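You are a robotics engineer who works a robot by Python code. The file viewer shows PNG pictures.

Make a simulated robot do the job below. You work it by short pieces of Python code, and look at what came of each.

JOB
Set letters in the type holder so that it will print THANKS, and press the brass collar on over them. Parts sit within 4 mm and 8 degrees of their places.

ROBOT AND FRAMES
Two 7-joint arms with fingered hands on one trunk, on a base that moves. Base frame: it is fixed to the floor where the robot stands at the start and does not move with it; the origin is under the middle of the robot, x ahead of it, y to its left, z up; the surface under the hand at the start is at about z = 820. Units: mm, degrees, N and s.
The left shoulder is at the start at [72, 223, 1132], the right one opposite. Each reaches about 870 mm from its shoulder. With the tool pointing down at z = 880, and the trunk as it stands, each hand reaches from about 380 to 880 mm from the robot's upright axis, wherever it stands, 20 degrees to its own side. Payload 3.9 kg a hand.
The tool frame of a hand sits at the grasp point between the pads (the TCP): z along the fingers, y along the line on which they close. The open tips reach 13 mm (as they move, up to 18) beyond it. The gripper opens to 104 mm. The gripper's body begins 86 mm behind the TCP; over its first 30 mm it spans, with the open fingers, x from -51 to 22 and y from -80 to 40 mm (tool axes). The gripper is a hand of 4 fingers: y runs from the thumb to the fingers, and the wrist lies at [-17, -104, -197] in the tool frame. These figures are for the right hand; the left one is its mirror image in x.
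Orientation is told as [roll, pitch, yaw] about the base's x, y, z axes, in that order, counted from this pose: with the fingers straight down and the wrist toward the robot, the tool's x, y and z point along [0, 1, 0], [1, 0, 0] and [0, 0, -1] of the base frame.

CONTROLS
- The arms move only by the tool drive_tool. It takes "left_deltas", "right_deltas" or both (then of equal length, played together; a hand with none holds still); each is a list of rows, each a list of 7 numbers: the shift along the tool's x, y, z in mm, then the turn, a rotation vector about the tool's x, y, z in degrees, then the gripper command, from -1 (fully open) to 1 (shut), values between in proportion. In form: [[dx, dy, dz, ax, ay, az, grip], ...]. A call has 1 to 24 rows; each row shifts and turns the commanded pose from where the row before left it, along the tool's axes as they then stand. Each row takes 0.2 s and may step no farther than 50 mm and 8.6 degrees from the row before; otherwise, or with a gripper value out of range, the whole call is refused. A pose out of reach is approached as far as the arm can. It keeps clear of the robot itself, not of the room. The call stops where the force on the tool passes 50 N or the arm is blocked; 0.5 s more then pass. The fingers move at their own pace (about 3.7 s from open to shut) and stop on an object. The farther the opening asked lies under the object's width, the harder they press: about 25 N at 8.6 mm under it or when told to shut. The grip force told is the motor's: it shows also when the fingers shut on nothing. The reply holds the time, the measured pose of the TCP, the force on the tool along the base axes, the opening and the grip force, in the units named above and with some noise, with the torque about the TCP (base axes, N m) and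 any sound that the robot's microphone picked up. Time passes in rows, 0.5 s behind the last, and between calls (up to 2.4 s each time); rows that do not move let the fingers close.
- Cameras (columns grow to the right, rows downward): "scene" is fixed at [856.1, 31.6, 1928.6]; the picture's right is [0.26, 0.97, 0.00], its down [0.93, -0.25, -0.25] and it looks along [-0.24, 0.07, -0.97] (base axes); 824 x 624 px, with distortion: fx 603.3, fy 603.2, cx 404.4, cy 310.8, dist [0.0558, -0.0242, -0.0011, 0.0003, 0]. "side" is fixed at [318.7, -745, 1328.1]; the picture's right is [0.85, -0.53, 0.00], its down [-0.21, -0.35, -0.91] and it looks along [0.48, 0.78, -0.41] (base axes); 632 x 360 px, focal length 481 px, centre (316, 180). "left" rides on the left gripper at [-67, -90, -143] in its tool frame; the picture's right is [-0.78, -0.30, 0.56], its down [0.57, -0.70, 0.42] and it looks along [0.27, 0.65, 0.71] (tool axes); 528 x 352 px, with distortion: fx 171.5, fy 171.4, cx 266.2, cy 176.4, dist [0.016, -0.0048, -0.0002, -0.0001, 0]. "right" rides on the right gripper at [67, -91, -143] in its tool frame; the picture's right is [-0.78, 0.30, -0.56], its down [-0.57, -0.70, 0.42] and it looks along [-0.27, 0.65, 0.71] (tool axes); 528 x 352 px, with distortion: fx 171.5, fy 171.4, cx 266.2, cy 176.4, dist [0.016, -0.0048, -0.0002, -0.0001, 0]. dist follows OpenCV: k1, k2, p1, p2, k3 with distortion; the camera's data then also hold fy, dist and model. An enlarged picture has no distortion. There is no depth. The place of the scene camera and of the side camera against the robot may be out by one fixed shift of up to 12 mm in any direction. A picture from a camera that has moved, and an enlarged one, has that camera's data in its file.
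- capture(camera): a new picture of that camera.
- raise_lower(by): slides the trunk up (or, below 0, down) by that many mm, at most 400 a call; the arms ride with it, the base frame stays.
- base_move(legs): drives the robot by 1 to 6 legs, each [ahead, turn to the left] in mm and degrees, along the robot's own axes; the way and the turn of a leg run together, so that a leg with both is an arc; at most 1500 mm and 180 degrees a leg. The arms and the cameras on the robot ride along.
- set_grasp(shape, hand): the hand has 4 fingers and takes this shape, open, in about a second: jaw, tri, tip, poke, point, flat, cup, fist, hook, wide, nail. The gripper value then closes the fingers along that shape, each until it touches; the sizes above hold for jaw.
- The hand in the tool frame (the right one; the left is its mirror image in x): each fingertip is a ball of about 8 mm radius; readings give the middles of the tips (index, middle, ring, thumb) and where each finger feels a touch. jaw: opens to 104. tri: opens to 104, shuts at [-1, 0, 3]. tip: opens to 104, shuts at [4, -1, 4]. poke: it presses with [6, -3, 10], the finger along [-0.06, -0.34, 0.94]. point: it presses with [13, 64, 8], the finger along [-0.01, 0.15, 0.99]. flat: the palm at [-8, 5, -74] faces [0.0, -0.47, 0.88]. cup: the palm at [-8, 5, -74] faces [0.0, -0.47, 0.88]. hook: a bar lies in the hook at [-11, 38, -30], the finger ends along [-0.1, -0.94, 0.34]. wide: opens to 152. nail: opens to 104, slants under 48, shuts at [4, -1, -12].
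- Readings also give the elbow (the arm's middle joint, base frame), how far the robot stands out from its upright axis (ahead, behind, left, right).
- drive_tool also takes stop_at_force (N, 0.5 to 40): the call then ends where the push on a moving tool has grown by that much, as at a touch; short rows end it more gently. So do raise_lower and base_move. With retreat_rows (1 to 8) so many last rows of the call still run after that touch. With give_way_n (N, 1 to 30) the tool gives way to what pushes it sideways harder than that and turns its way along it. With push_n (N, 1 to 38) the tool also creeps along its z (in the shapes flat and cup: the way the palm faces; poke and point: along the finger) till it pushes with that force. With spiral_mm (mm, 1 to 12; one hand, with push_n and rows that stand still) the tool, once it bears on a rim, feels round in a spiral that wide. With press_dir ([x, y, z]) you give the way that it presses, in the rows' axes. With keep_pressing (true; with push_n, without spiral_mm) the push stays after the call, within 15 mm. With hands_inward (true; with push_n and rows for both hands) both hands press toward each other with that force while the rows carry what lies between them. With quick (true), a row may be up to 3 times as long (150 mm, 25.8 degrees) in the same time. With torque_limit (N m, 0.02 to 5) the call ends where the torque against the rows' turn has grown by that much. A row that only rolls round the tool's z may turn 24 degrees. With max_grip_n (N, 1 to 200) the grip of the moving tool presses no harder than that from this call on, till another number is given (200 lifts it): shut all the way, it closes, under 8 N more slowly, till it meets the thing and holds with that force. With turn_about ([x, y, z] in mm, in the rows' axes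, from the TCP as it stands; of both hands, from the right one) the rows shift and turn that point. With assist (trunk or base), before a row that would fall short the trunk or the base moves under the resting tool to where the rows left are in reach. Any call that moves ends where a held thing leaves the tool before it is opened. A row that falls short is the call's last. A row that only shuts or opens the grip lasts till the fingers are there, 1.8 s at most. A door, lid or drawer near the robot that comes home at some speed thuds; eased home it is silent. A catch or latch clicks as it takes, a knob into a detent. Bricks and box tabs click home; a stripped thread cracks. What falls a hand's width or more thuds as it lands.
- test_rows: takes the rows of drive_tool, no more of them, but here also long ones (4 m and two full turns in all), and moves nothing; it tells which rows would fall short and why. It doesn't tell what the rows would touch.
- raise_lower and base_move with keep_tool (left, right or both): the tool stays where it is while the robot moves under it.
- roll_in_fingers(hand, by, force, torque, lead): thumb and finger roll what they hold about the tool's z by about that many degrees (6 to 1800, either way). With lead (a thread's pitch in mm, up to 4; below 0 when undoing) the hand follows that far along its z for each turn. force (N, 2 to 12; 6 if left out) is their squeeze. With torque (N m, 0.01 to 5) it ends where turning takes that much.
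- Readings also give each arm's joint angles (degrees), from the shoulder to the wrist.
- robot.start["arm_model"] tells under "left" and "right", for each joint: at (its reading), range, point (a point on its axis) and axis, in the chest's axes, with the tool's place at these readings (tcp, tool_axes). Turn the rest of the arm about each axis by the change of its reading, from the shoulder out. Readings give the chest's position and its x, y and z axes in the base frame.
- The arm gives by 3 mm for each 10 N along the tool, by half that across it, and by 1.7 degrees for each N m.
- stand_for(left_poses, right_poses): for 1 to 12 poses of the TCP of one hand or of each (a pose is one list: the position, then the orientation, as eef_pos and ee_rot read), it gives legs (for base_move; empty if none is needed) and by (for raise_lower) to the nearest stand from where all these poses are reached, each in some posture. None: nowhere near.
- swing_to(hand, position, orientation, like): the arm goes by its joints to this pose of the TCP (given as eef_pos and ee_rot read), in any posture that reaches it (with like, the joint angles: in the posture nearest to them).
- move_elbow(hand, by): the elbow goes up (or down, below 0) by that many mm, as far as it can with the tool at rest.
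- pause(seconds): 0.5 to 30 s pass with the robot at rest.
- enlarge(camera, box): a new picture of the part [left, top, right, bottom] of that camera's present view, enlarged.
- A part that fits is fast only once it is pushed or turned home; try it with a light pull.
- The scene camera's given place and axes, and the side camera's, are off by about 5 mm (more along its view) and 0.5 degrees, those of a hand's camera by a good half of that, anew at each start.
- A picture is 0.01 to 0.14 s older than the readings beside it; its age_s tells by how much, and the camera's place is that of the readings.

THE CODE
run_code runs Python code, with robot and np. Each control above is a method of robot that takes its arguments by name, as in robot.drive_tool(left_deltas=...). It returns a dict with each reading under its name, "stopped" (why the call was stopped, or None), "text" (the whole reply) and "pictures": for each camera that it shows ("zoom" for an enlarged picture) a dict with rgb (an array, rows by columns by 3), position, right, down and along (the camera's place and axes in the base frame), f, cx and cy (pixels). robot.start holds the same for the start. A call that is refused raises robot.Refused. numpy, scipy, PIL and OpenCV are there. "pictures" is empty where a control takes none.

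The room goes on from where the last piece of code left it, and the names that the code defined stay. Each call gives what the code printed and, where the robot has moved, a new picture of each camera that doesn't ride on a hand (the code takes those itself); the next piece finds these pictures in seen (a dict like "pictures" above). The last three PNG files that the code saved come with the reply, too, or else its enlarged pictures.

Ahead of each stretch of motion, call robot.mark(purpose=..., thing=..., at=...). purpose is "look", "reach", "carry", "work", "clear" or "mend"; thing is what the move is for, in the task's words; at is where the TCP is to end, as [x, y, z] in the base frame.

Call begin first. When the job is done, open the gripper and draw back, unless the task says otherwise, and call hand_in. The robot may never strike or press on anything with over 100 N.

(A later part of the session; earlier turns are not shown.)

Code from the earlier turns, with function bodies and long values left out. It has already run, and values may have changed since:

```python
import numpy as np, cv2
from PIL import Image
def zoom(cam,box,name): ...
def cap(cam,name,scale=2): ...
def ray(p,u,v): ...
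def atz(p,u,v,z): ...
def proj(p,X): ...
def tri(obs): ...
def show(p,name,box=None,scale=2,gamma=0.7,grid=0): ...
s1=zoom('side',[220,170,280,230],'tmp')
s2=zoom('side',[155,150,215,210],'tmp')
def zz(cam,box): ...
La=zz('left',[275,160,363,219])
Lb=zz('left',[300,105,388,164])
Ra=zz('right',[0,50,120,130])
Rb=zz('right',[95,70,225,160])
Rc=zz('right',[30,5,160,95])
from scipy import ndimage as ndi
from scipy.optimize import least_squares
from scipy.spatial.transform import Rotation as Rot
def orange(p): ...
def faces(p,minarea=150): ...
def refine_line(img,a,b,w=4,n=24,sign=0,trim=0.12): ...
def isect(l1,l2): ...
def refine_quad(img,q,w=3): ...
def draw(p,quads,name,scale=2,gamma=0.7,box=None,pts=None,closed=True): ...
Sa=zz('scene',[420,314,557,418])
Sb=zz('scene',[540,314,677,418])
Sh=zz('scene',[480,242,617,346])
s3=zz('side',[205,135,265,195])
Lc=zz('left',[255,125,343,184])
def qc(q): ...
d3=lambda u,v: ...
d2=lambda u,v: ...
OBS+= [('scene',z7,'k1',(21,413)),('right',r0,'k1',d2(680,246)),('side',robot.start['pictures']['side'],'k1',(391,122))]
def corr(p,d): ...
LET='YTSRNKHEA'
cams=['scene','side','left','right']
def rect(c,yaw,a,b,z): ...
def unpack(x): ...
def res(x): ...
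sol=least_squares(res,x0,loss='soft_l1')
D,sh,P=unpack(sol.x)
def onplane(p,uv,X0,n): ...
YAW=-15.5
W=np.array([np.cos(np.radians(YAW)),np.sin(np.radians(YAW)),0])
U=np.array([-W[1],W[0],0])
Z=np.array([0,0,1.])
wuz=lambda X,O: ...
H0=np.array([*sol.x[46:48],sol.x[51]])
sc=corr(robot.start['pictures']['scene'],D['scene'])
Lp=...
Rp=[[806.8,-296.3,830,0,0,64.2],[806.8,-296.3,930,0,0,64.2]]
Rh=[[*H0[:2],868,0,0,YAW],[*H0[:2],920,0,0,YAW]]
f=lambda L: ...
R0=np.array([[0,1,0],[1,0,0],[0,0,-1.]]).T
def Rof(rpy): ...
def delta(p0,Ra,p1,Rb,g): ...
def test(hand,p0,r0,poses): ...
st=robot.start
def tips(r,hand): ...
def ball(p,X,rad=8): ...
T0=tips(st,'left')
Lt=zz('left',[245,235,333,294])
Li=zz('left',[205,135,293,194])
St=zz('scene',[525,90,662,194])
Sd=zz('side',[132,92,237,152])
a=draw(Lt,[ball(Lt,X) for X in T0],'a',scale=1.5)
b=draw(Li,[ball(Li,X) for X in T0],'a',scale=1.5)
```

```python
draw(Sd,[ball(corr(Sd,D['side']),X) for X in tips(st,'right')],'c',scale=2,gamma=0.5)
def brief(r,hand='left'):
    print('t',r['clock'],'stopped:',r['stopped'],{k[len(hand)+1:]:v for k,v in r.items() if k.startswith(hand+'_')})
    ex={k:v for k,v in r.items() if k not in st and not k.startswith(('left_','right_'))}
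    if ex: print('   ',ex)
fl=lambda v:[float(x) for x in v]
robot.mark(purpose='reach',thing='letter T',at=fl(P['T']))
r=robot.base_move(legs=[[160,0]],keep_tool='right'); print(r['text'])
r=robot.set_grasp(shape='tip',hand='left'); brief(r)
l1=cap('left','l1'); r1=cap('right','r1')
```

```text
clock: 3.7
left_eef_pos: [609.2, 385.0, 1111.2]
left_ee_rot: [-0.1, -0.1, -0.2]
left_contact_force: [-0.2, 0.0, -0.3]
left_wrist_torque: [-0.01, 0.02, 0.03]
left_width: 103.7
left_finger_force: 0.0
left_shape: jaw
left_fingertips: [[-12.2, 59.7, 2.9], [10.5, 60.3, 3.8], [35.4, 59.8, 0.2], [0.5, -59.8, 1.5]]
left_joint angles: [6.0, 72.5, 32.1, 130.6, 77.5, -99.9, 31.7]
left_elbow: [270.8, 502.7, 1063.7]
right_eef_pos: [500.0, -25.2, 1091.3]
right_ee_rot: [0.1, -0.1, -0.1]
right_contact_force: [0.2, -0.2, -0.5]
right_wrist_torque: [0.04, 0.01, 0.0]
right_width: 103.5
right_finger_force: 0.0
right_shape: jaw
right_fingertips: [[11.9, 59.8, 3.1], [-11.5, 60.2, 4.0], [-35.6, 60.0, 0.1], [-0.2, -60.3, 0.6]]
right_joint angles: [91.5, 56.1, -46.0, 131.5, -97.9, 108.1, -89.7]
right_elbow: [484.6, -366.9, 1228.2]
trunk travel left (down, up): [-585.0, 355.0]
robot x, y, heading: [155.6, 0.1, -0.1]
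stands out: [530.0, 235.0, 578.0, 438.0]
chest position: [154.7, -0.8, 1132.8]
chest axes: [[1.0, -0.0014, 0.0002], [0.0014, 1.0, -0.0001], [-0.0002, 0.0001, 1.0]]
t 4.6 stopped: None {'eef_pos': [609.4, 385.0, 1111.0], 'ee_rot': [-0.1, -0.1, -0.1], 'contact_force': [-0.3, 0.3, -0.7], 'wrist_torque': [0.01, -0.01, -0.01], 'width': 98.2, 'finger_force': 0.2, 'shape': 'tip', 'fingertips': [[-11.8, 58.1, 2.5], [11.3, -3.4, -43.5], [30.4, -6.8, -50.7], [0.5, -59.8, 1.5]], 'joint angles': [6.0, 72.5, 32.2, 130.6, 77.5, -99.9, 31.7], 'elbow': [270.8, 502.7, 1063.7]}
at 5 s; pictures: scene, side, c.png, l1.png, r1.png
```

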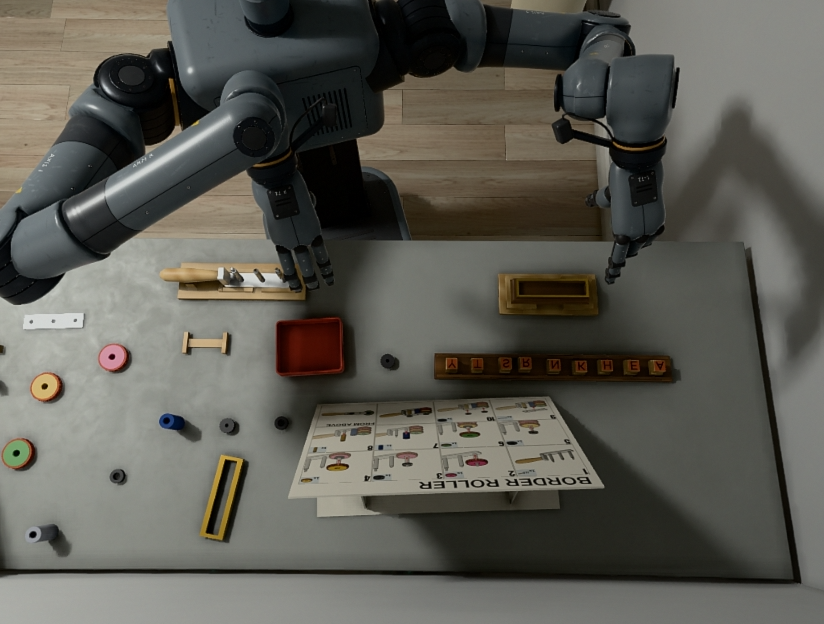

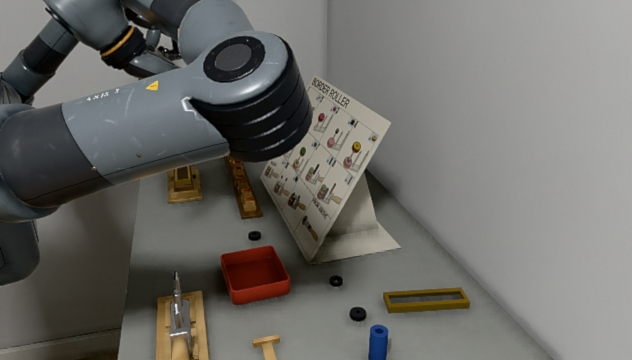

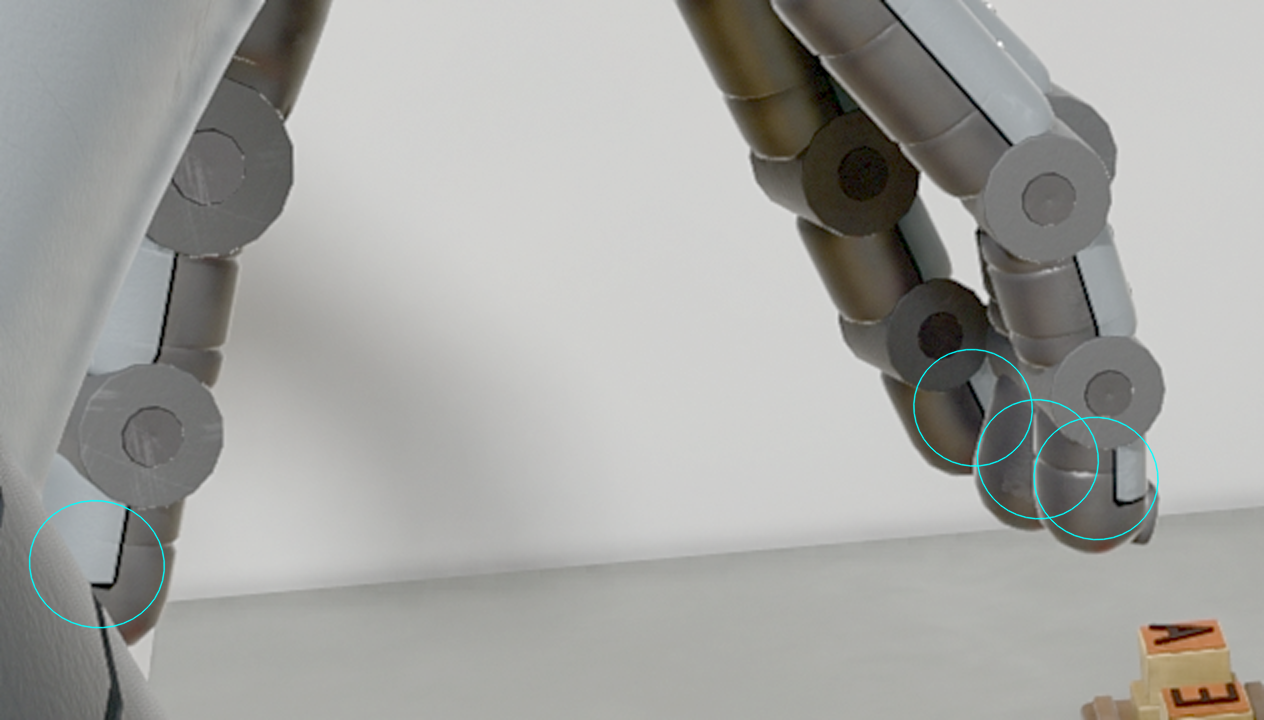

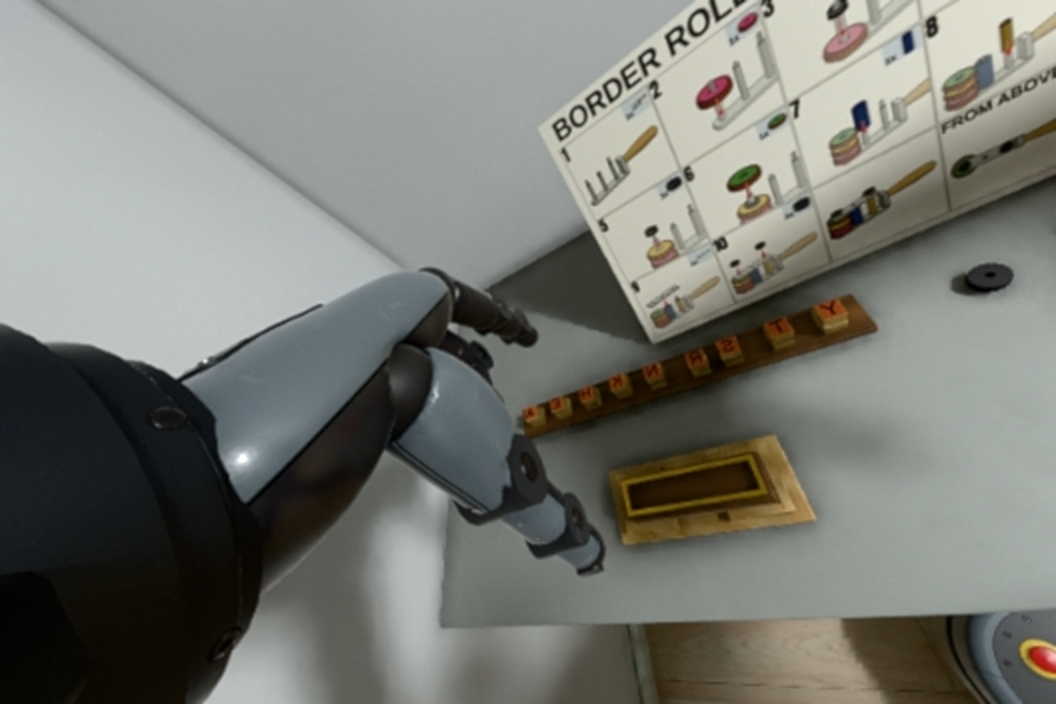

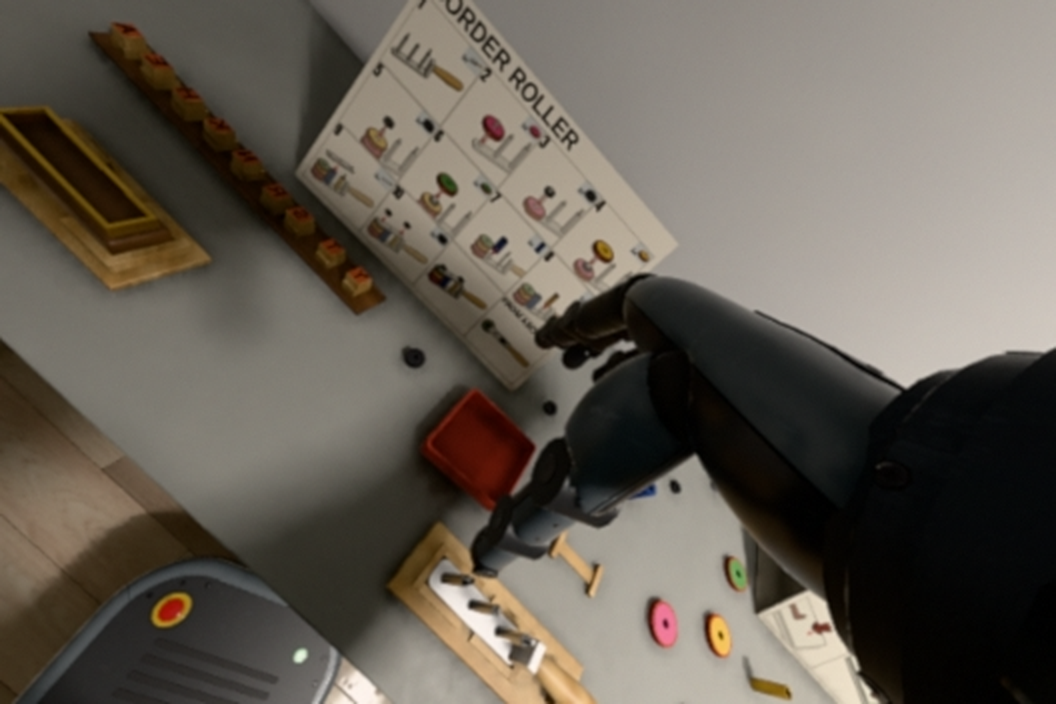

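```python
FULL={'scene':(824,624),'side':(632,360),'left':(528,352),'right':(528,352)}
def zat(cam,X,mag=6,d=None):
    p=robot.capture(camera=cam)['pictures'][cam]
    u,v=proj(corr(p,D[cam]) if cam in('scene','side') else p,X)[0]; Wd,Hd=FULL[cam]; w,h=Wd/mag,Hd/mag
    l=np.clip(u-w/2,0,Wd-w); t=np.clip(v-h/2,0,Hd-h)
    return zz(cam,[l,t,l+w,t+h])
ST=[]
def station(r,cam,what):
    s={'r':r,'cam':cam,'pics':{k:zat(cam,X,m) for k,(X,m) in what.items()}}; ST.append(s); return s
sA=station(r,'left',{'YT':((P['Y']+P['T'])/2,6),'SRN':(P['R'],6),'KHEA':(P['H'],6),'hold':(H0-5*U,5.5)})
sAr=station(r,'right',{'hold':(H0-20*U,4.5),'YTS':(P['T'],6),'RNK':(P['N'],6),'HEA':(P['E'],6)})
CMD={'left':[np.array(r['left_eef_pos']),Rof(r['left_ee_rot']),-1.],'right':[np.array(r['right_eef_pos']),Rof(r['right_ee_rot']),-1.]}
gof=lambda w:1-2*w/104
def rows_for(hand,poses):
    p,R,g=CMD[hand]; rows=[]
    for q,Rq,gq in poses: rows.append(delta(p,R,q,Rq,gq)); p,R=np.array(q,float),Rq
    return rows
LOG=[]
def drive(hand,poses,**kw):
    global r
    r=robot.drive_tool(**{hand+'_deltas':rows_for(hand,poses)},**kw)
    CMD[hand]=[np.array(poses[-1][0],float),poses[-1][1],poses[-1][2]]
    brief(r,hand); print('   meas-cmd',np.array(r[hand+'_eef_pos'])-CMD[hand][0])
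    LOG.append((hand,CMD[hand],{k:v for k,v in r.items() if k!='pictures'}))
    return r
def curve(hand,pts,R1=None,g1=None,n=None,vmax=40,gspan=(0,0.7)):
    # smooth Bezier path from the commanded pose through control points, eased at both ends
    p0,Ra,g0=CMD[hand]; R1=Ra if R1 is None else R1; g1=g0 if g1 is None else g1
    C=np.array([p0]+[np.array(q,float) for q in pts]); t=np.linspace(0,1,400)
    from scipy.special import comb
    k=len(C)-1; B=sum(comb(k,i)*(t**i*(1-t)**(k-i))[:,None]*C[i] for i in range(k+1))
    s=np.r_[0,np.cumsum(np.linalg.norm(np.diff(B,axis=0),axis=1))]+1e-9*t; rv=Rot.from_matrix(Ra.T@R1).as_rotvec()
    if n is None: n=int(max(2,np.ceil(1.5*s[-1]/vmax),np.ceil(1.5*np.degrees(np.linalg.norm(rv))/8)))
    out=[]
    for i in range(1,n+1):
        a=i/n; e=3*a*a-2*a**3; ga=np.clip((a-gspan[0])/(gspan[1]-gspan[0]),0,1)
        out.append((np.array([np.interp(e*s[-1],s,B[:,j]) for j in range(3)]),Ra@Rot.from_rotvec(rv*e).as_matrix(),g0+(g1-g0)*ga))
    return out
RG=Rof([0,0,-4]); off=np.array([-4,-0.5,3.5])
tgt=P['T']-4*Z-RG@off
robot.mark(purpose='reach',thing='letter T',at=fl(tgt))
drive('left',curve('left',[tgt+140*Z-20*W,tgt+30*Z],RG,gof(34),n=14,gspan=(0,0.3)))
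p=r['pictures']['left']; show(p,'a')
sB=station(r,'left',{'T':(P['T']+8*Z,6),'Y':(P['Y'],6),'hold':(H0,3)})
show(sB['pics']['T'],'b'); sdT=zat('side',P['T']+15*Z); draw(sdT,[ball(corr(sdT,D['side']),X) for X in tips(r,'left')],'c');
```

```text
t 7.9 stopped: None {'eef_pos': [703.2, 200.4, 880.0], 'ee_rot': [0.2, 0.1, -4.2], 'contact_force': [0.5, -0.3, -1.0], 'wrist_torque': [0.02, -0.03, 0.02], 'width': 33.2, 'finger_force': 0.0, 'shape': 'tip', 'fingertips': [[-8.6, 23.7, 3.9], [10.3, -3.5, -45.6], [30.3, -6.8, -53.8], [0.0, -25.9, 2.9]], 'joint angles': [25.6, 62.4, -35.5, 127.3, 36.4, -75.3, 54.8], 'elbow': [349.8, 462.6, 1016.4]}
    {"left joints allow a turn about the tool's z of": [220.0, -110.0]}
   meas-cmd [-0.28  0.86 -1.12]
Traceback (most recent call last):
  File "code14", line 44, in <module>
    p=r['pictures']['left']; show(p,'a')
      ~~~~~~~~~~~~~^^^^^^^^
KeyError: 'left'
at 8 s; pictures: scene, side, 061_zoom.png, 063_zoom.png, 065_zoom.png
```

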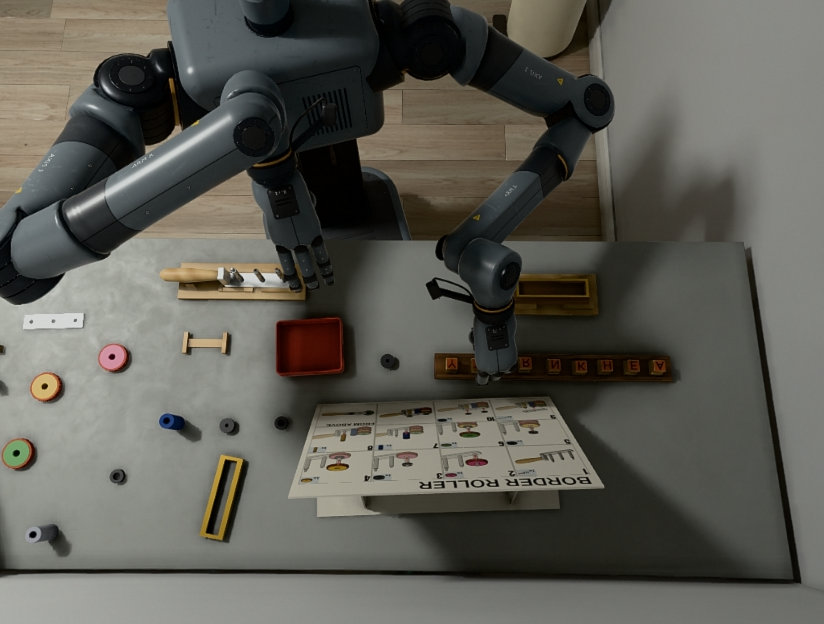

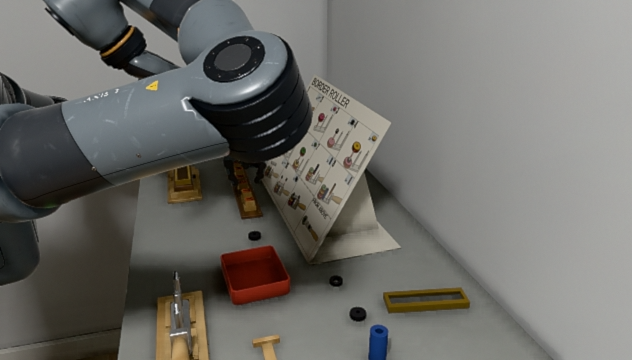

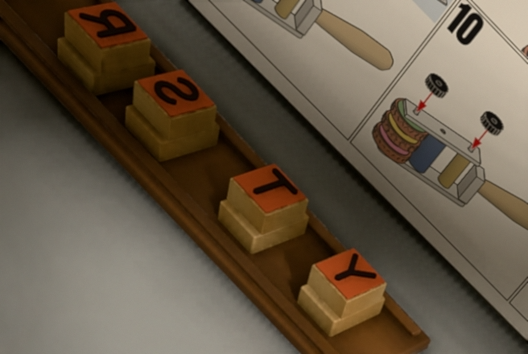

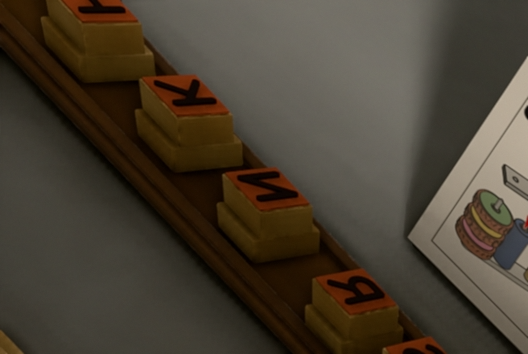

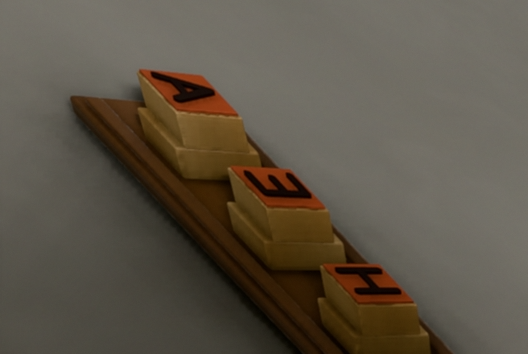

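```python
def lface(c,yaw=YAW): return rect(c,yaw,18.75,18.75,c[2])
def lmodel(c,yaw=YAW): return [lface(c,yaw),rect(c,yaw,20,20,c[2]-13.3),rect(c,yaw,26,20,c[2]-13.3),rect(c,yaw,26,20,c[2]-24.8)]
sB=station(r,'left',{'T':(P['T']+8*Z,6),'Y':(P['Y'],6),'hold':(H0,3)})
l2=cap('left','a')
p=sB['pics']['T']; draw(p,[ball(p,X) for X in tips(r,'left')[[0,3]]]+[proj(p,q) for q in lmodel(P['T'])],'b')
sdT=zat('side',P['T']+15*Z); q=corr(sdT,D['side']); a=draw(sdT,[ball(q,X) for X in tips(r,'left')[[0,3]]]+[proj(q,lface(P['T']))],'c',box=[150,0,480,354],gamma=0.5)
rT=zat('right',P['T']+15*Z); q=corr(rT,D['right']); b=draw(rT,[ball(q,X) for X in tips(r,'left')[[0,3]]]+[proj(q,lface(P['T']))],'c',box=[100,0,430,354],gamma=0.5)
Image.fromarray(np.hstack([a,b])).save('c.png')
print([wuz(X,P['T']) for X in tips(r,'left')[[0,3]]]); print(p['position'],l2['position'])
```

```text
[array([24.11,  1.  , 24.4 ]), array([-26.21,  -0.29,  25.52])]
[ 608.5  139.3 1022. ] [ 608.5  139.3 1022. ]
at 8 s; pictures: a.png, b.png, c.png
```

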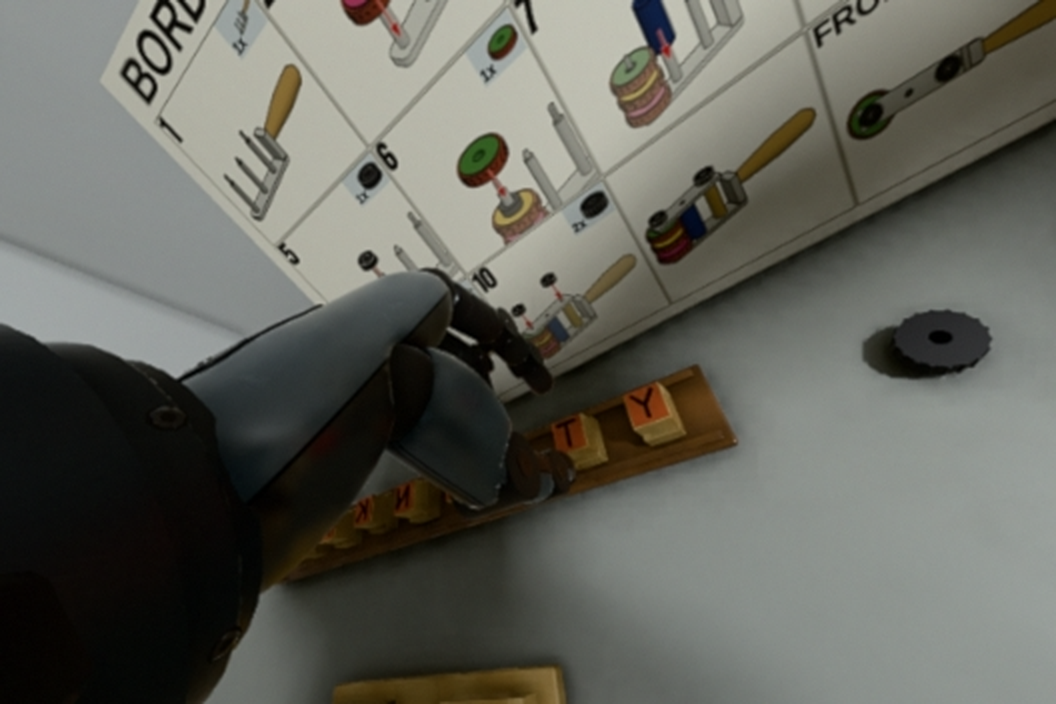

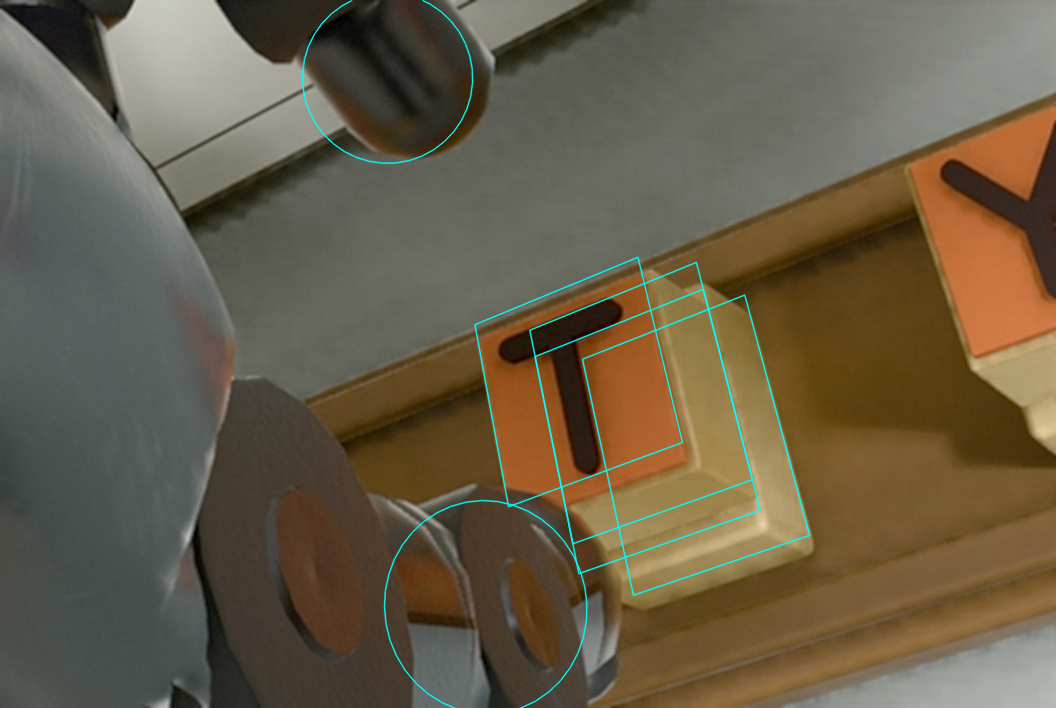

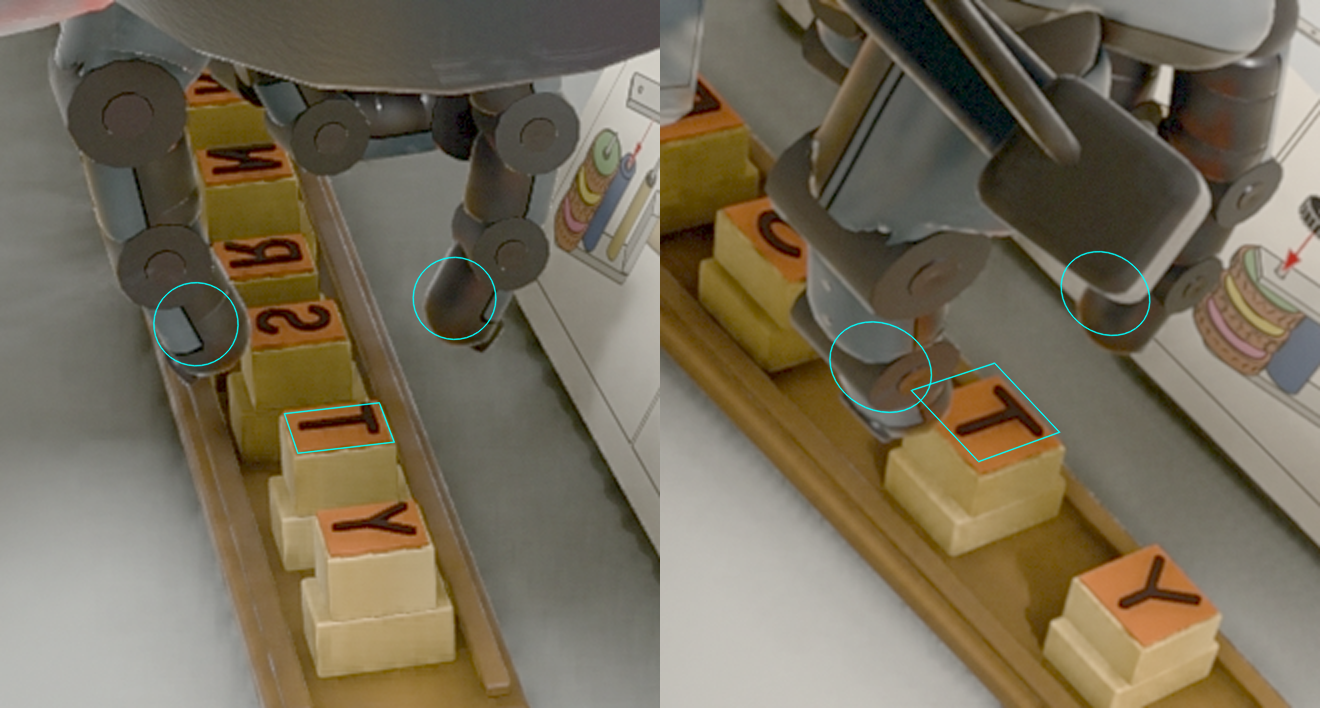

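```python
PA,PT=18.6,0.8
def Rz(y): return Rot.from_euler('z',y,degrees=True).as_matrix()
SQ=np.array([(-1,-1),(1,-1),(1,1),(-1,1)],float); NRM=np.array([(0,-1,0),(1,0,0),(0,1,0),(-1,0,0)],float)
def face_edges(c,R,campos):
    E=[]
    for i in range(4):
        n=R@NRM[i]; z=-PT/2 if (campos-c)@n>PA/2 else PT/2
        E.append([c+R@np.array([*(SQ[j%4]*PA/2),z]) for j in(i,i+1)])
    return np.array(E)
def rect_edges(c,R,a,b,z=0): return np.array([[c+R@np.array([SQ[j%4][0]*a/2,SQ[j%4][1]*b/2,z]) for j in(i,i+1)] for i in range(4)])
def chan(p,kind):
    a=p['rgb'].astype(float)+3
    if kind=='orange': return (a[...,0]-a[...,1])/(a[...,0]+a[...,1])
    if kind=='yellow': return np.log(np.maximum(a[...,1]-0.8*a[...,2],0)+12)*0.25
    if kind=='lum': return np.log(a.mean(2)+8)*0.4
def sample_edges(q,E,n=12,trim=0.12):
    ss=np.linspace(trim,1-trim,n); pts=[];nr=[];ids=[]; cen=proj(q,E.reshape(-1,3).mean(0))[0]
    for i,(A,B) in enumerate(E):
        uv=proj(q,A+ss[:,None]*(B-A)); t=uv[-1]-uv[0]; t/=np.linalg.norm(t); nn=np.array([-t[1],t[0]])
        if (uv.mean(0)-cen)@nn<0: nn=-nn
        pts+=list(uv); nr+=[nn]*n; ids+=[i]*n
    return np.array(pts),np.array(nr),np.array(ids)
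def measure(q,E,kind,search=12,w=2.5,n=12,thr=0.015,sign=-1):
    img=ndi.gaussian_filter(chan(q,kind),0.8); gy,gx=np.gradient(img)
    pts,nr,ids=sample_edges(q,E,n)
    def g(Pp,N): return sign*(ndi.map_coordinates(gx,[Pp[...,1],Pp[...,0]],order=1)*N[...,0]+ndi.map_coordinates(gy,[Pp[...,1],Pp[...,0]],order=1)*N[...,1])
    if search:
        s=np.arange(-search,search+.1,1.); S=np.stack(np.meshgrid(s,s),-1).reshape(-1,2)
        sc_=np.clip(g(pts[None]+S[:,None],nr[None]),0,0.05).sum(1); pts=pts+S[sc_.argmax()]
    ds=np.arange(-w,w+.01,0.1); G=g(pts[:,None]+ds[None,:,None]*nr[:,None],nr[:,None]); G=ndi.gaussian_filter1d(G,4,axis=1,mode='nearest'); j=G.argmax(1)
    uv=pts+ds[j][:,None]*nr; Hh,Ww=img.shape
    ok=(G.max(1)>thr)&(j>1)&(j<len(ds)-2)&(uv[:,0]>3)&(uv[:,0]<Ww-4)&(uv[:,1]>3)&(uv[:,1]<Hh-4)
    return uv[ok],ids[ok]
def eres(q,E,uv,ids):
    e=proj(q,E.reshape(-1,3)).reshape(-1,2,2); t=e[:,1]-e[:,0]; t/=np.linalg.norm(t,axis=1)[:,None]
    d=uv-e[ids,0]; return d[:,0]*t[ids,1]-d[:,1]*t[ids,0]
def corrh(p,m,e=np.zeros(6)):
    # mount error m in the camera's own axes, then station error e in base axes
    B=np.array([p['right'],p['down'],p['along']]).T
    return corr(p,np.r_[B@m[:3]+e[:3],B@m[3:]+e[3:]])
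HY=-15.56
def obj_edges(n,Pm,campos):
    if n=='hold': return rect_edges(Pm['hold'],Rz(Pm['hy']),*Pm['hs'])
    if n=='collar': return rect_edges(Pm['collar'],Rz(Pm['cy']),*Pm['cs'])
    return face_edges(Pm[n],Rz(Pm['ly']),campos)
Pm={c:P[c].copy() for c in LET}; Pm.update(hold=H0.copy(),hy=HY,hs=(34.9,130.57),ly=YAW)
M=[]
def add(cam,sid,p,objs):
    q=corr(p,D[cam]) if cam in('scene','side') else p
    for n in objs:
        uv,ids=measure(q,obj_edges(n,Pm,q['position']),'yellow' if n=='hold' else 'orange',n=20 if n=='hold' else 12,search=14)
        if len(uv)>12: M.append((cam,sid,p,n,uv,ids))
add('scene',None,Sa,'YTSR'); add('scene',None,Sb,'NKHEA'); add('scene',None,Sh,['hold'])
add('side',None,s1,'YTSR'); add('side',None,s3,'NKHEA'); add('side',None,s2,['hold'])
add('left',0,Lb,'YTSR'); add('left',0,Lc,'NKH'); add('left',0,La,['hold'])
add('right',1,Rb,'YTSRN'); add('right',1,Rc,'KHEA'); add('right',1,Ra,['hold'])
for k,p in sA['pics'].items(): add('left',2,p,[k] if k=='hold' else k)
for k,p in sAr['pics'].items(): add('right',3,p,[k] if k=='hold' else k)
for k in 'TY': add('left',4,sB['pics'][k],k)
NS=5
def unpack2(x):
    D_,sh,Pp=unpack(x[:71]); Pq={c:Pp[c] for c in LET}; Pq.update(hold=np.array([x[46],x[47],x[51]]),hy=x[48],hs=(x[49],x[50]),ly=x[71])
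    return D_,sh,Pp,Pq,x[72:].reshape(-1,6)
def camq(cam,sid,p,D_,Es): return corr(p,D_[cam]) if sid is None else corrh(p,D_[cam],Es[sid])
def res2(x,detail=False):
    D_,sh,Pp,Pq,Es=unpack2(x); out=[]; rob=lambda e:np.sign(e)*np.sqrt(np.log1p(e*e))
    for c,p,n,uv in OBS:
        if n[0] in 'ctk':
            out.append((proj(camq(c,{'left':0,'right':1}.get(c),p,D_,Es),Pp[n])[0]-uv)/(2.0 if n[0] in 'tk' else 0.8))
    for cam,sid,p,n,uv,ids in M:
        q=camq(cam,sid,p,D_,Es); e=eres(q,obj_edges(n,Pq,q['position']),uv,ids); out.append(rob(e/0.7)*0.45)
        if detail: print(cam,sid,n,len(e),round(float(np.median(np.abs(e))),2),end=' | ')
    for c in cams:
        out+=[(D_[c][:3]-sh)/3.5,D_[c][3:]/0.3] if c in('scene','side') else [D_[c][:3]/1.5,D_[c][3:]/0.18]
    out+=[sh/5,(Es[:,:3]/0.3).ravel(),(Es[:,3:]/0.08).ravel()]
    return np.concatenate(out)
x1=np.r_[sol.x,YAW,np.zeros(6*NS)]; x1[12:24]=0
sol2=least_squares(res2,x1,max_nfev=60); D2,sh2,P2,Pm,Es=unpack2(sol2.x); res2(sol2.x,True)
print(); print(D2,Es); print(Pm); print('collar',sol2.x[52:59])
```

```text
scene None Y 48 0.16 | scene None T 48 0.18 | scene None S 48 0.14 | scene None R 48 0.28 | scene None N 48 0.14 | scene None K 48 0.24 | scene None H 48 0.21 | scene None E 48 0.21 | scene None A 48 0.3 | scene None hold 80 0.36 | side None Y 44 0.4 | side None T 44 0.47 | side None S 44 0.35 | side None R 37 0.28 | side None N 44 0.23 | side None K 39 0.21 | side None H 44 0.35 | side None E 41 0.34 | side None A 47 0.21 | side None hold 60 0.15 | left 0 Y 48 0.23 | left 0 T 48 0.2 | left 0 S 48 0.31 | left 0 R 48 0.29 | left 0 N 48 0.25 | left 0 K 48 0.18 | left 0 H 46 0.16 | left 0 hold 80 0.14 | right 1 Y 45 0.22 | right 1 T 48 0.39 | right 1 S 47 0.26 | right 1 R 46 0.38 | right 1 N 48 0.24 | right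 1 K 47 0.21 | right 1 H 48 0.21 | right 1 E 46 0.32 | right 1 A 44 0.25 | right 1 hold 57 0.1 | left 2 Y 48 0.25 | left 2 T 48 0.23 | left 2 S 48 0.31 | left 2 R 43 0.31 | left 2 N 48 0.36 | left 2 K 47 0.4 | left 2 H 48 0.45 | left 2 E 47 0.4 | left 2 A 48 0.26 | left 2 hold 80 0.09 | right 3 hold 64 0.08 | right 3 Y 43 0.31 | right 3 T 48 0.57 | right 3 S 48 0.51 | right 3 R 48 0.73 | right 3 N 45 0.34 | right 3 K 46 0.27 | right 3 H 48 0.32 | right 3 E 48 0.41 | right 3 A 46 0.18 | left 4 T 46 0.28 | left 4 Y 48 0.15 | 
{'scene': array([-6.85, -5.76,  0.58, -0.23,  0.45,  0.17]), 'side': array([-7.  , -9.34,  3.61, -0.14, -0.02,  0.4 ]), 'left': array([-0.44, -1.  ,  0.39, -0.11,  0.21, -0.04]), 'right': array([-1.07, -0.01, -0.1 ,  0.02, -0.13,  0.19])} [[-0.04  0.06  0.07  0.01 -0.02 -0.04]
 [-0.16 -0.19 -0.17 -0.02  0.09 -0.05]
 [-0.01  0.06 -0.12 -0.01  0.08  0.04]
 [ 0.15  0.23  0.15  0.07 -0.08  0.04]
 [ 0.09 -0.13  0.06 -0.02 -0.02  0.01]]
{'Y': array([689.15, 150.71, 851.34]), 'T': array([701.56, 195.17, 851.34]), 'S': array([713.89, 244.63, 851.34]), 'R': array([722.14, 279.53, 851.34]), 'N': array([738.74, 328.55, 851.34]), 'K': array([753.24, 372.81, 851.34]), 'H': array([763.58, 417.49, 851.34]), 'E': array([776.23, 462.73, 851.34]), 'A': array([788.47, 506.5 , 851.34]), 'hold': array([603.59, 366.26, 864.02]), 'hy': np.float64(-15.579649978682845), 'hs': (np.float64(35.20933613566658), np.float64(130.8160176450222)), 'ly': np.float64(-15.61461073419776)}
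collar [ 805.69 -297.12  -25.74  135.26   39.68  830.33  818.4 ]
at 8 s; pictures: none, as the robot has not moved
```

```python
D['scene'],D['side']=D2['scene'],D2['side']; ML,MR=D2['left'],D2['right']
YAW=-15.6; W=Rz(YAW)[:,0]; U=Rz(YAW)[:,1]; H0=Pm['hold'].copy()
for c in LET: P[c]=Pm[c].copy()
def cq_(cam,p): return corr(p,D[cam]) if cam in('scene','side') else corrh(p,ML) if cam=='left' else corrh(p,MR,Es[3])
ql=corrh(sB['pics']['T'],ML,Es[4]); qs=cq_('side',sdT); qr=cq_('right',rT)
ds_=lambda u,v,o:((u+.5)/2-.5+o,(v+.5)/2-.5)
Xi=tri([(ql,*d2(411,77)),(qs,*ds_(463,309,150))]); Xt=tri([(ql,*d2(512,595)),(qs,*ds_(202,330,150))])
Rm=Rof(r['left_ee_rot'])
for X in (Xi,Xt): print(X[1],wuz(X[0],P['T']),'tool',Rm.T@(X[0]-r['left_eef_pos']))
print([wuz(X,P['T']) for X in tips(r,'left')[[0,3]]])
ScT=zat('scene',P['T']+20*Z); qc_=cq_('scene',ScT)
bl=lambda q:[ball(q,Xi[0],7.4),ball(q,Xt[0],8.6)]
draw(ql,bl(ql)+[proj(ql,q) for q in lmodel(P['T']+.4*Z)],'b',gamma=0.55)
Image.fromarray(np.hstack([draw(qs,bl(qs),'c',box=[180,60,440,260],scale=2.5,gamma=0.5),draw(qr,bl(qr),'c',box=[130,60,390,260],scale=2.5,gamma=0.5)])).save('c.png')
draw(qc_,bl(qc_),'a',scale=1.3,gamma=0.5);
```

```text
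[0.18299509549193788, 0.18299509549162318] [25.97 -0.26 22.56] tool [-10.74  24.16   6.02]
[0.4378973582834079, 0.43789735828352827] [-24.57  -2.46  25.25] tool [ -2.9  -25.82   3.44]
[array([25.1 ,  1.74, 24.69]), array([-25.22,   0.37,  25.81])]
at 8 s; pictures: b.png, c.png, a.png
```

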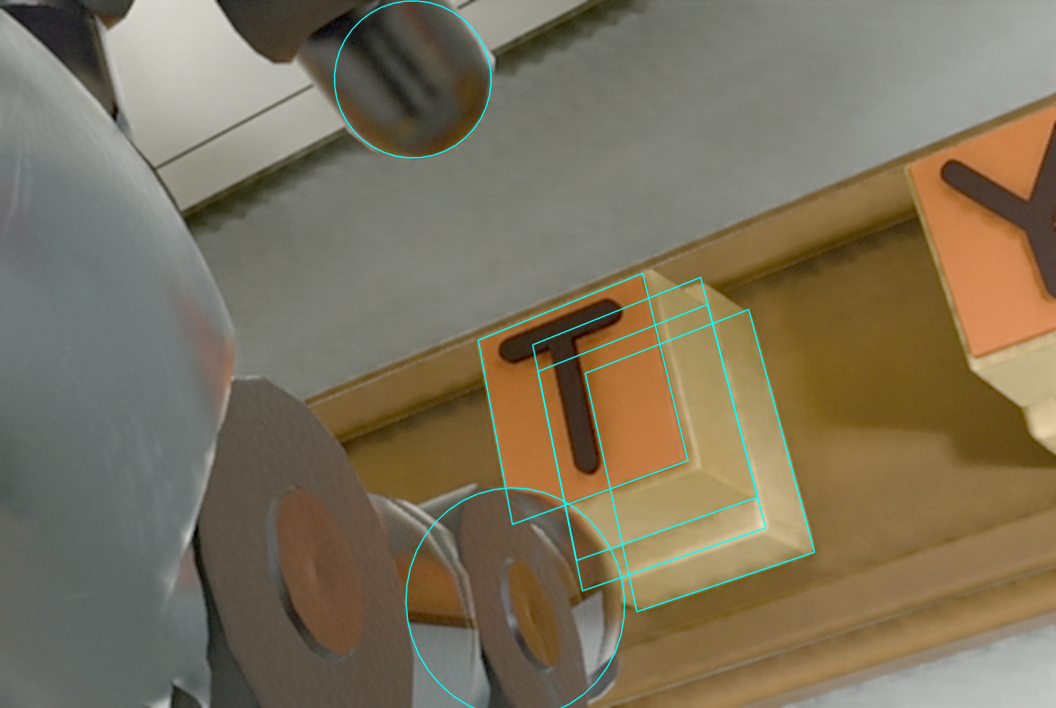

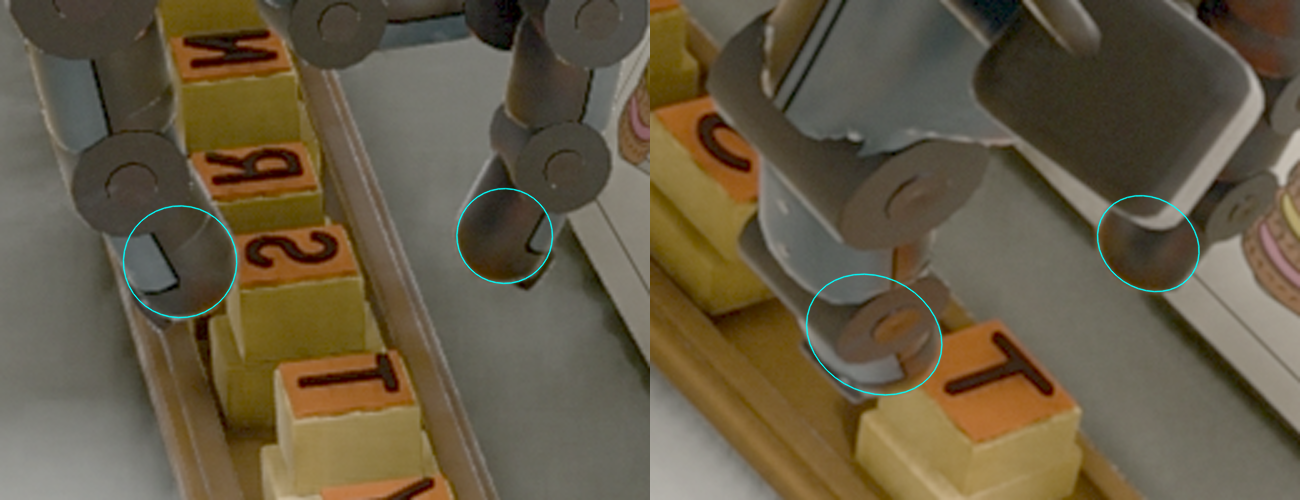

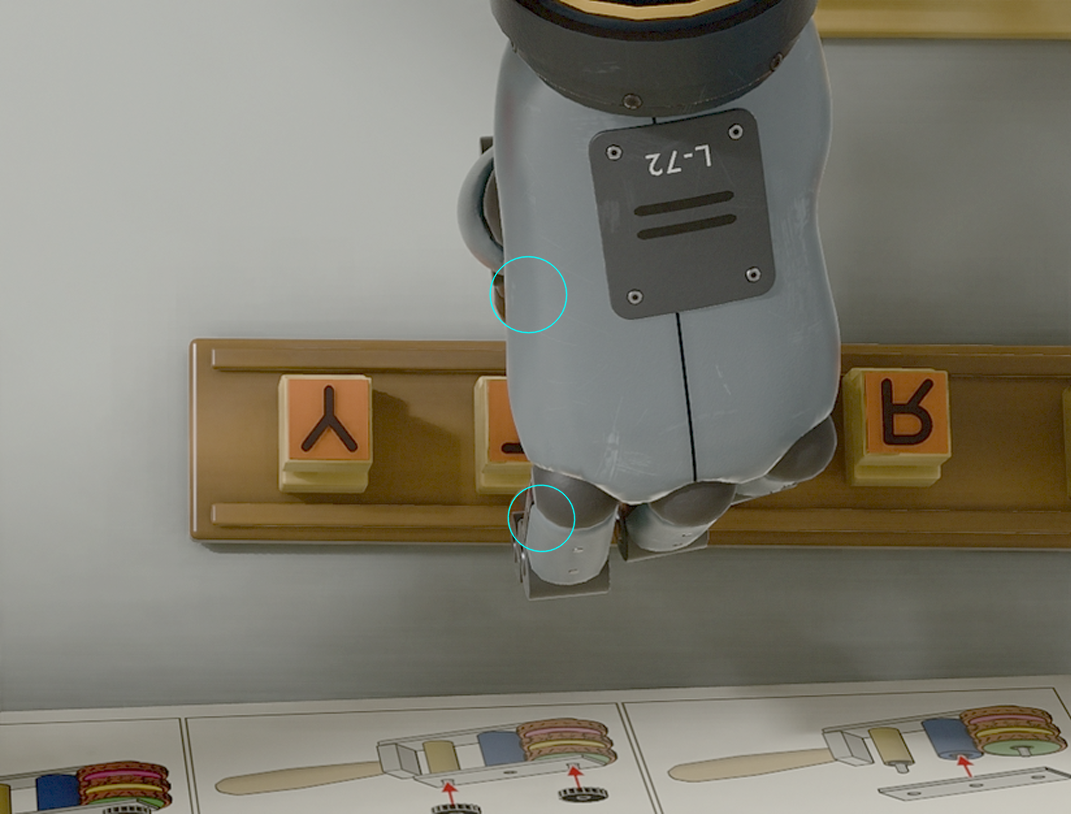

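```python
RG=Rot.from_rotvec(np.radians(-1.5)*U).as_matrix()@Rof([0,0,-3.2]); OFF=np.array([-6.0,0.2,4.7])
def grasp_tcp(ch): return P[ch]-4.7*Z-RG@OFF
def sync(hand):
    CMD[hand][0]=np.array(r[hand+'_eef_pos'],float); CMD[hand][1]=Rof(r[hand+'_ee_rot'])
sync('left'); tgt=grasp_tcp('T'); print(tgt)
robot.mark(purpose='reach',thing='letter T',at=fl(tgt))
ps=curve('left',[tgt+12*Z,tgt],RG,n=4)
drive('left',ps+[(tgt,RG,gof(34)),(tgt,RG,1.)],max_grip_n=10)
print(r['text'])
gL=zat('left',P['T']-8*Z); gS=zat('side',P['T']); gR=zat('right',P['T'])
q=cq_('left',gL); draw(q,[proj(q,x) for x in lmodel(P['T']+.4*Z)],'b',gamma=0.6)
Image.fromarray(np.hstack([show(gS,'c',box=[216,100,416,270],scale=3,gamma=0.5),show(gR,'c',box=[164,100,364,270],scale=3,gamma=0.5)])).save('c.png')
```

```text
[701.58 201.21 851.3 ]
t 10.5 stopped: None {'eef_pos': [701.5, 200.7, 852.1], 'ee_rot': [-0.4, -1.2, -3.1], 'contact_force': [0.1, -0.7, 1.6], 'mean force': [0.07, -0.15, 0.27], 'wrist_torque': [-0.01, -0.02, 0.06], 'width': 16.2, 'finger_force': 9.9, 'shape': 'tip', 'fingertips': [[-7.4, 13.6, 5.0], [11.3, -2.6, -50.7], [29.5, -7.2, -58.9], [2.3, -17.4, 2.3]], 'touch': [[-6.1, 7.8, 3.7], None, None, [-0.6, -11.0, 2.0]], 'joint angles': [21.9, 61.2, -37.4, 126.2, 30.3, -71.5, 56.7], 'elbow': [339.3, 460.9, 1003.1]}
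    {"left joints allow a turn about the tool's z of": [230.0, -60.0]}
   meas-cmd [-0.08 -0.51  0.8 ]
clock: 10.5
left_eef_pos: [701.5, 200.7, 852.1]
left_ee_rot: [-0.4, -1.2, -3.1]
left_contact_force: [0.1, -0.7, 1.6]
left_mean force: [0.07, -0.15, 0.27]
left_wrist_torque: [-0.01, -0.02, 0.06]
left_width: 16.2
left_finger_force: 9.9
left_shape: tip
left_fingertips: [[-7.4, 13.6, 5.0], [11.3, -2.6, -50.7], [29.5, -7.2, -58.9], [2.3, -17.4, 2.3]]
left_touch: [[-6.1, 7.8, 3.7], -, -, [-0.6, -11.0, 2.0]]
left_joint angles: [21.9, 61.2, -37.4, 126.2, 30.3, -71.5, 56.7]
left_elbow: [339.3, 460.9, 1003.1]
right_eef_pos: [500.3, -25.4, 1090.9]
right_ee_rot: [0.1, -0.1, -0.1]
right_contact_force: [-0.1, -0.4, 0.2]
right_mean force: [-0.17, 0.07, -0.13]
right_wrist_torque: [-0.02, -0.01, 0.0]
right_width: 103.5
right_finger_force: 0.0
right_shape: jaw
right_fingertips: [[11.9, 59.8, 3.1], [-11.5, 60.2, 4.0], [-35.6, 60.0, 0.1], [-0.2, -60.3, 0.6]]
right_joint angles: [91.5, 56.2, -46.0, 131.5, -97.9, 108.1, -89.8]
right_elbow: [484.6, -366.9, 1228.2]
left joints allow a turn about the tool's z of: [230.0, -60.0]
trunk travel left (down, up): [-585.0, 355.0]
robot x, y, heading: [155.4, 0.1, -0.1]
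stands out: [588.0, 235.0, 536.0, 439.0]
chest position: [155.0, -0.8, 1132.8]
chest axes: [[1.0, -0.0014, -0.0001], [0.0014, 1.0, 0.0], [0.0001, 0.0, 1.0]]
at 11 s; pictures: scene, side, b.png, c.png
```

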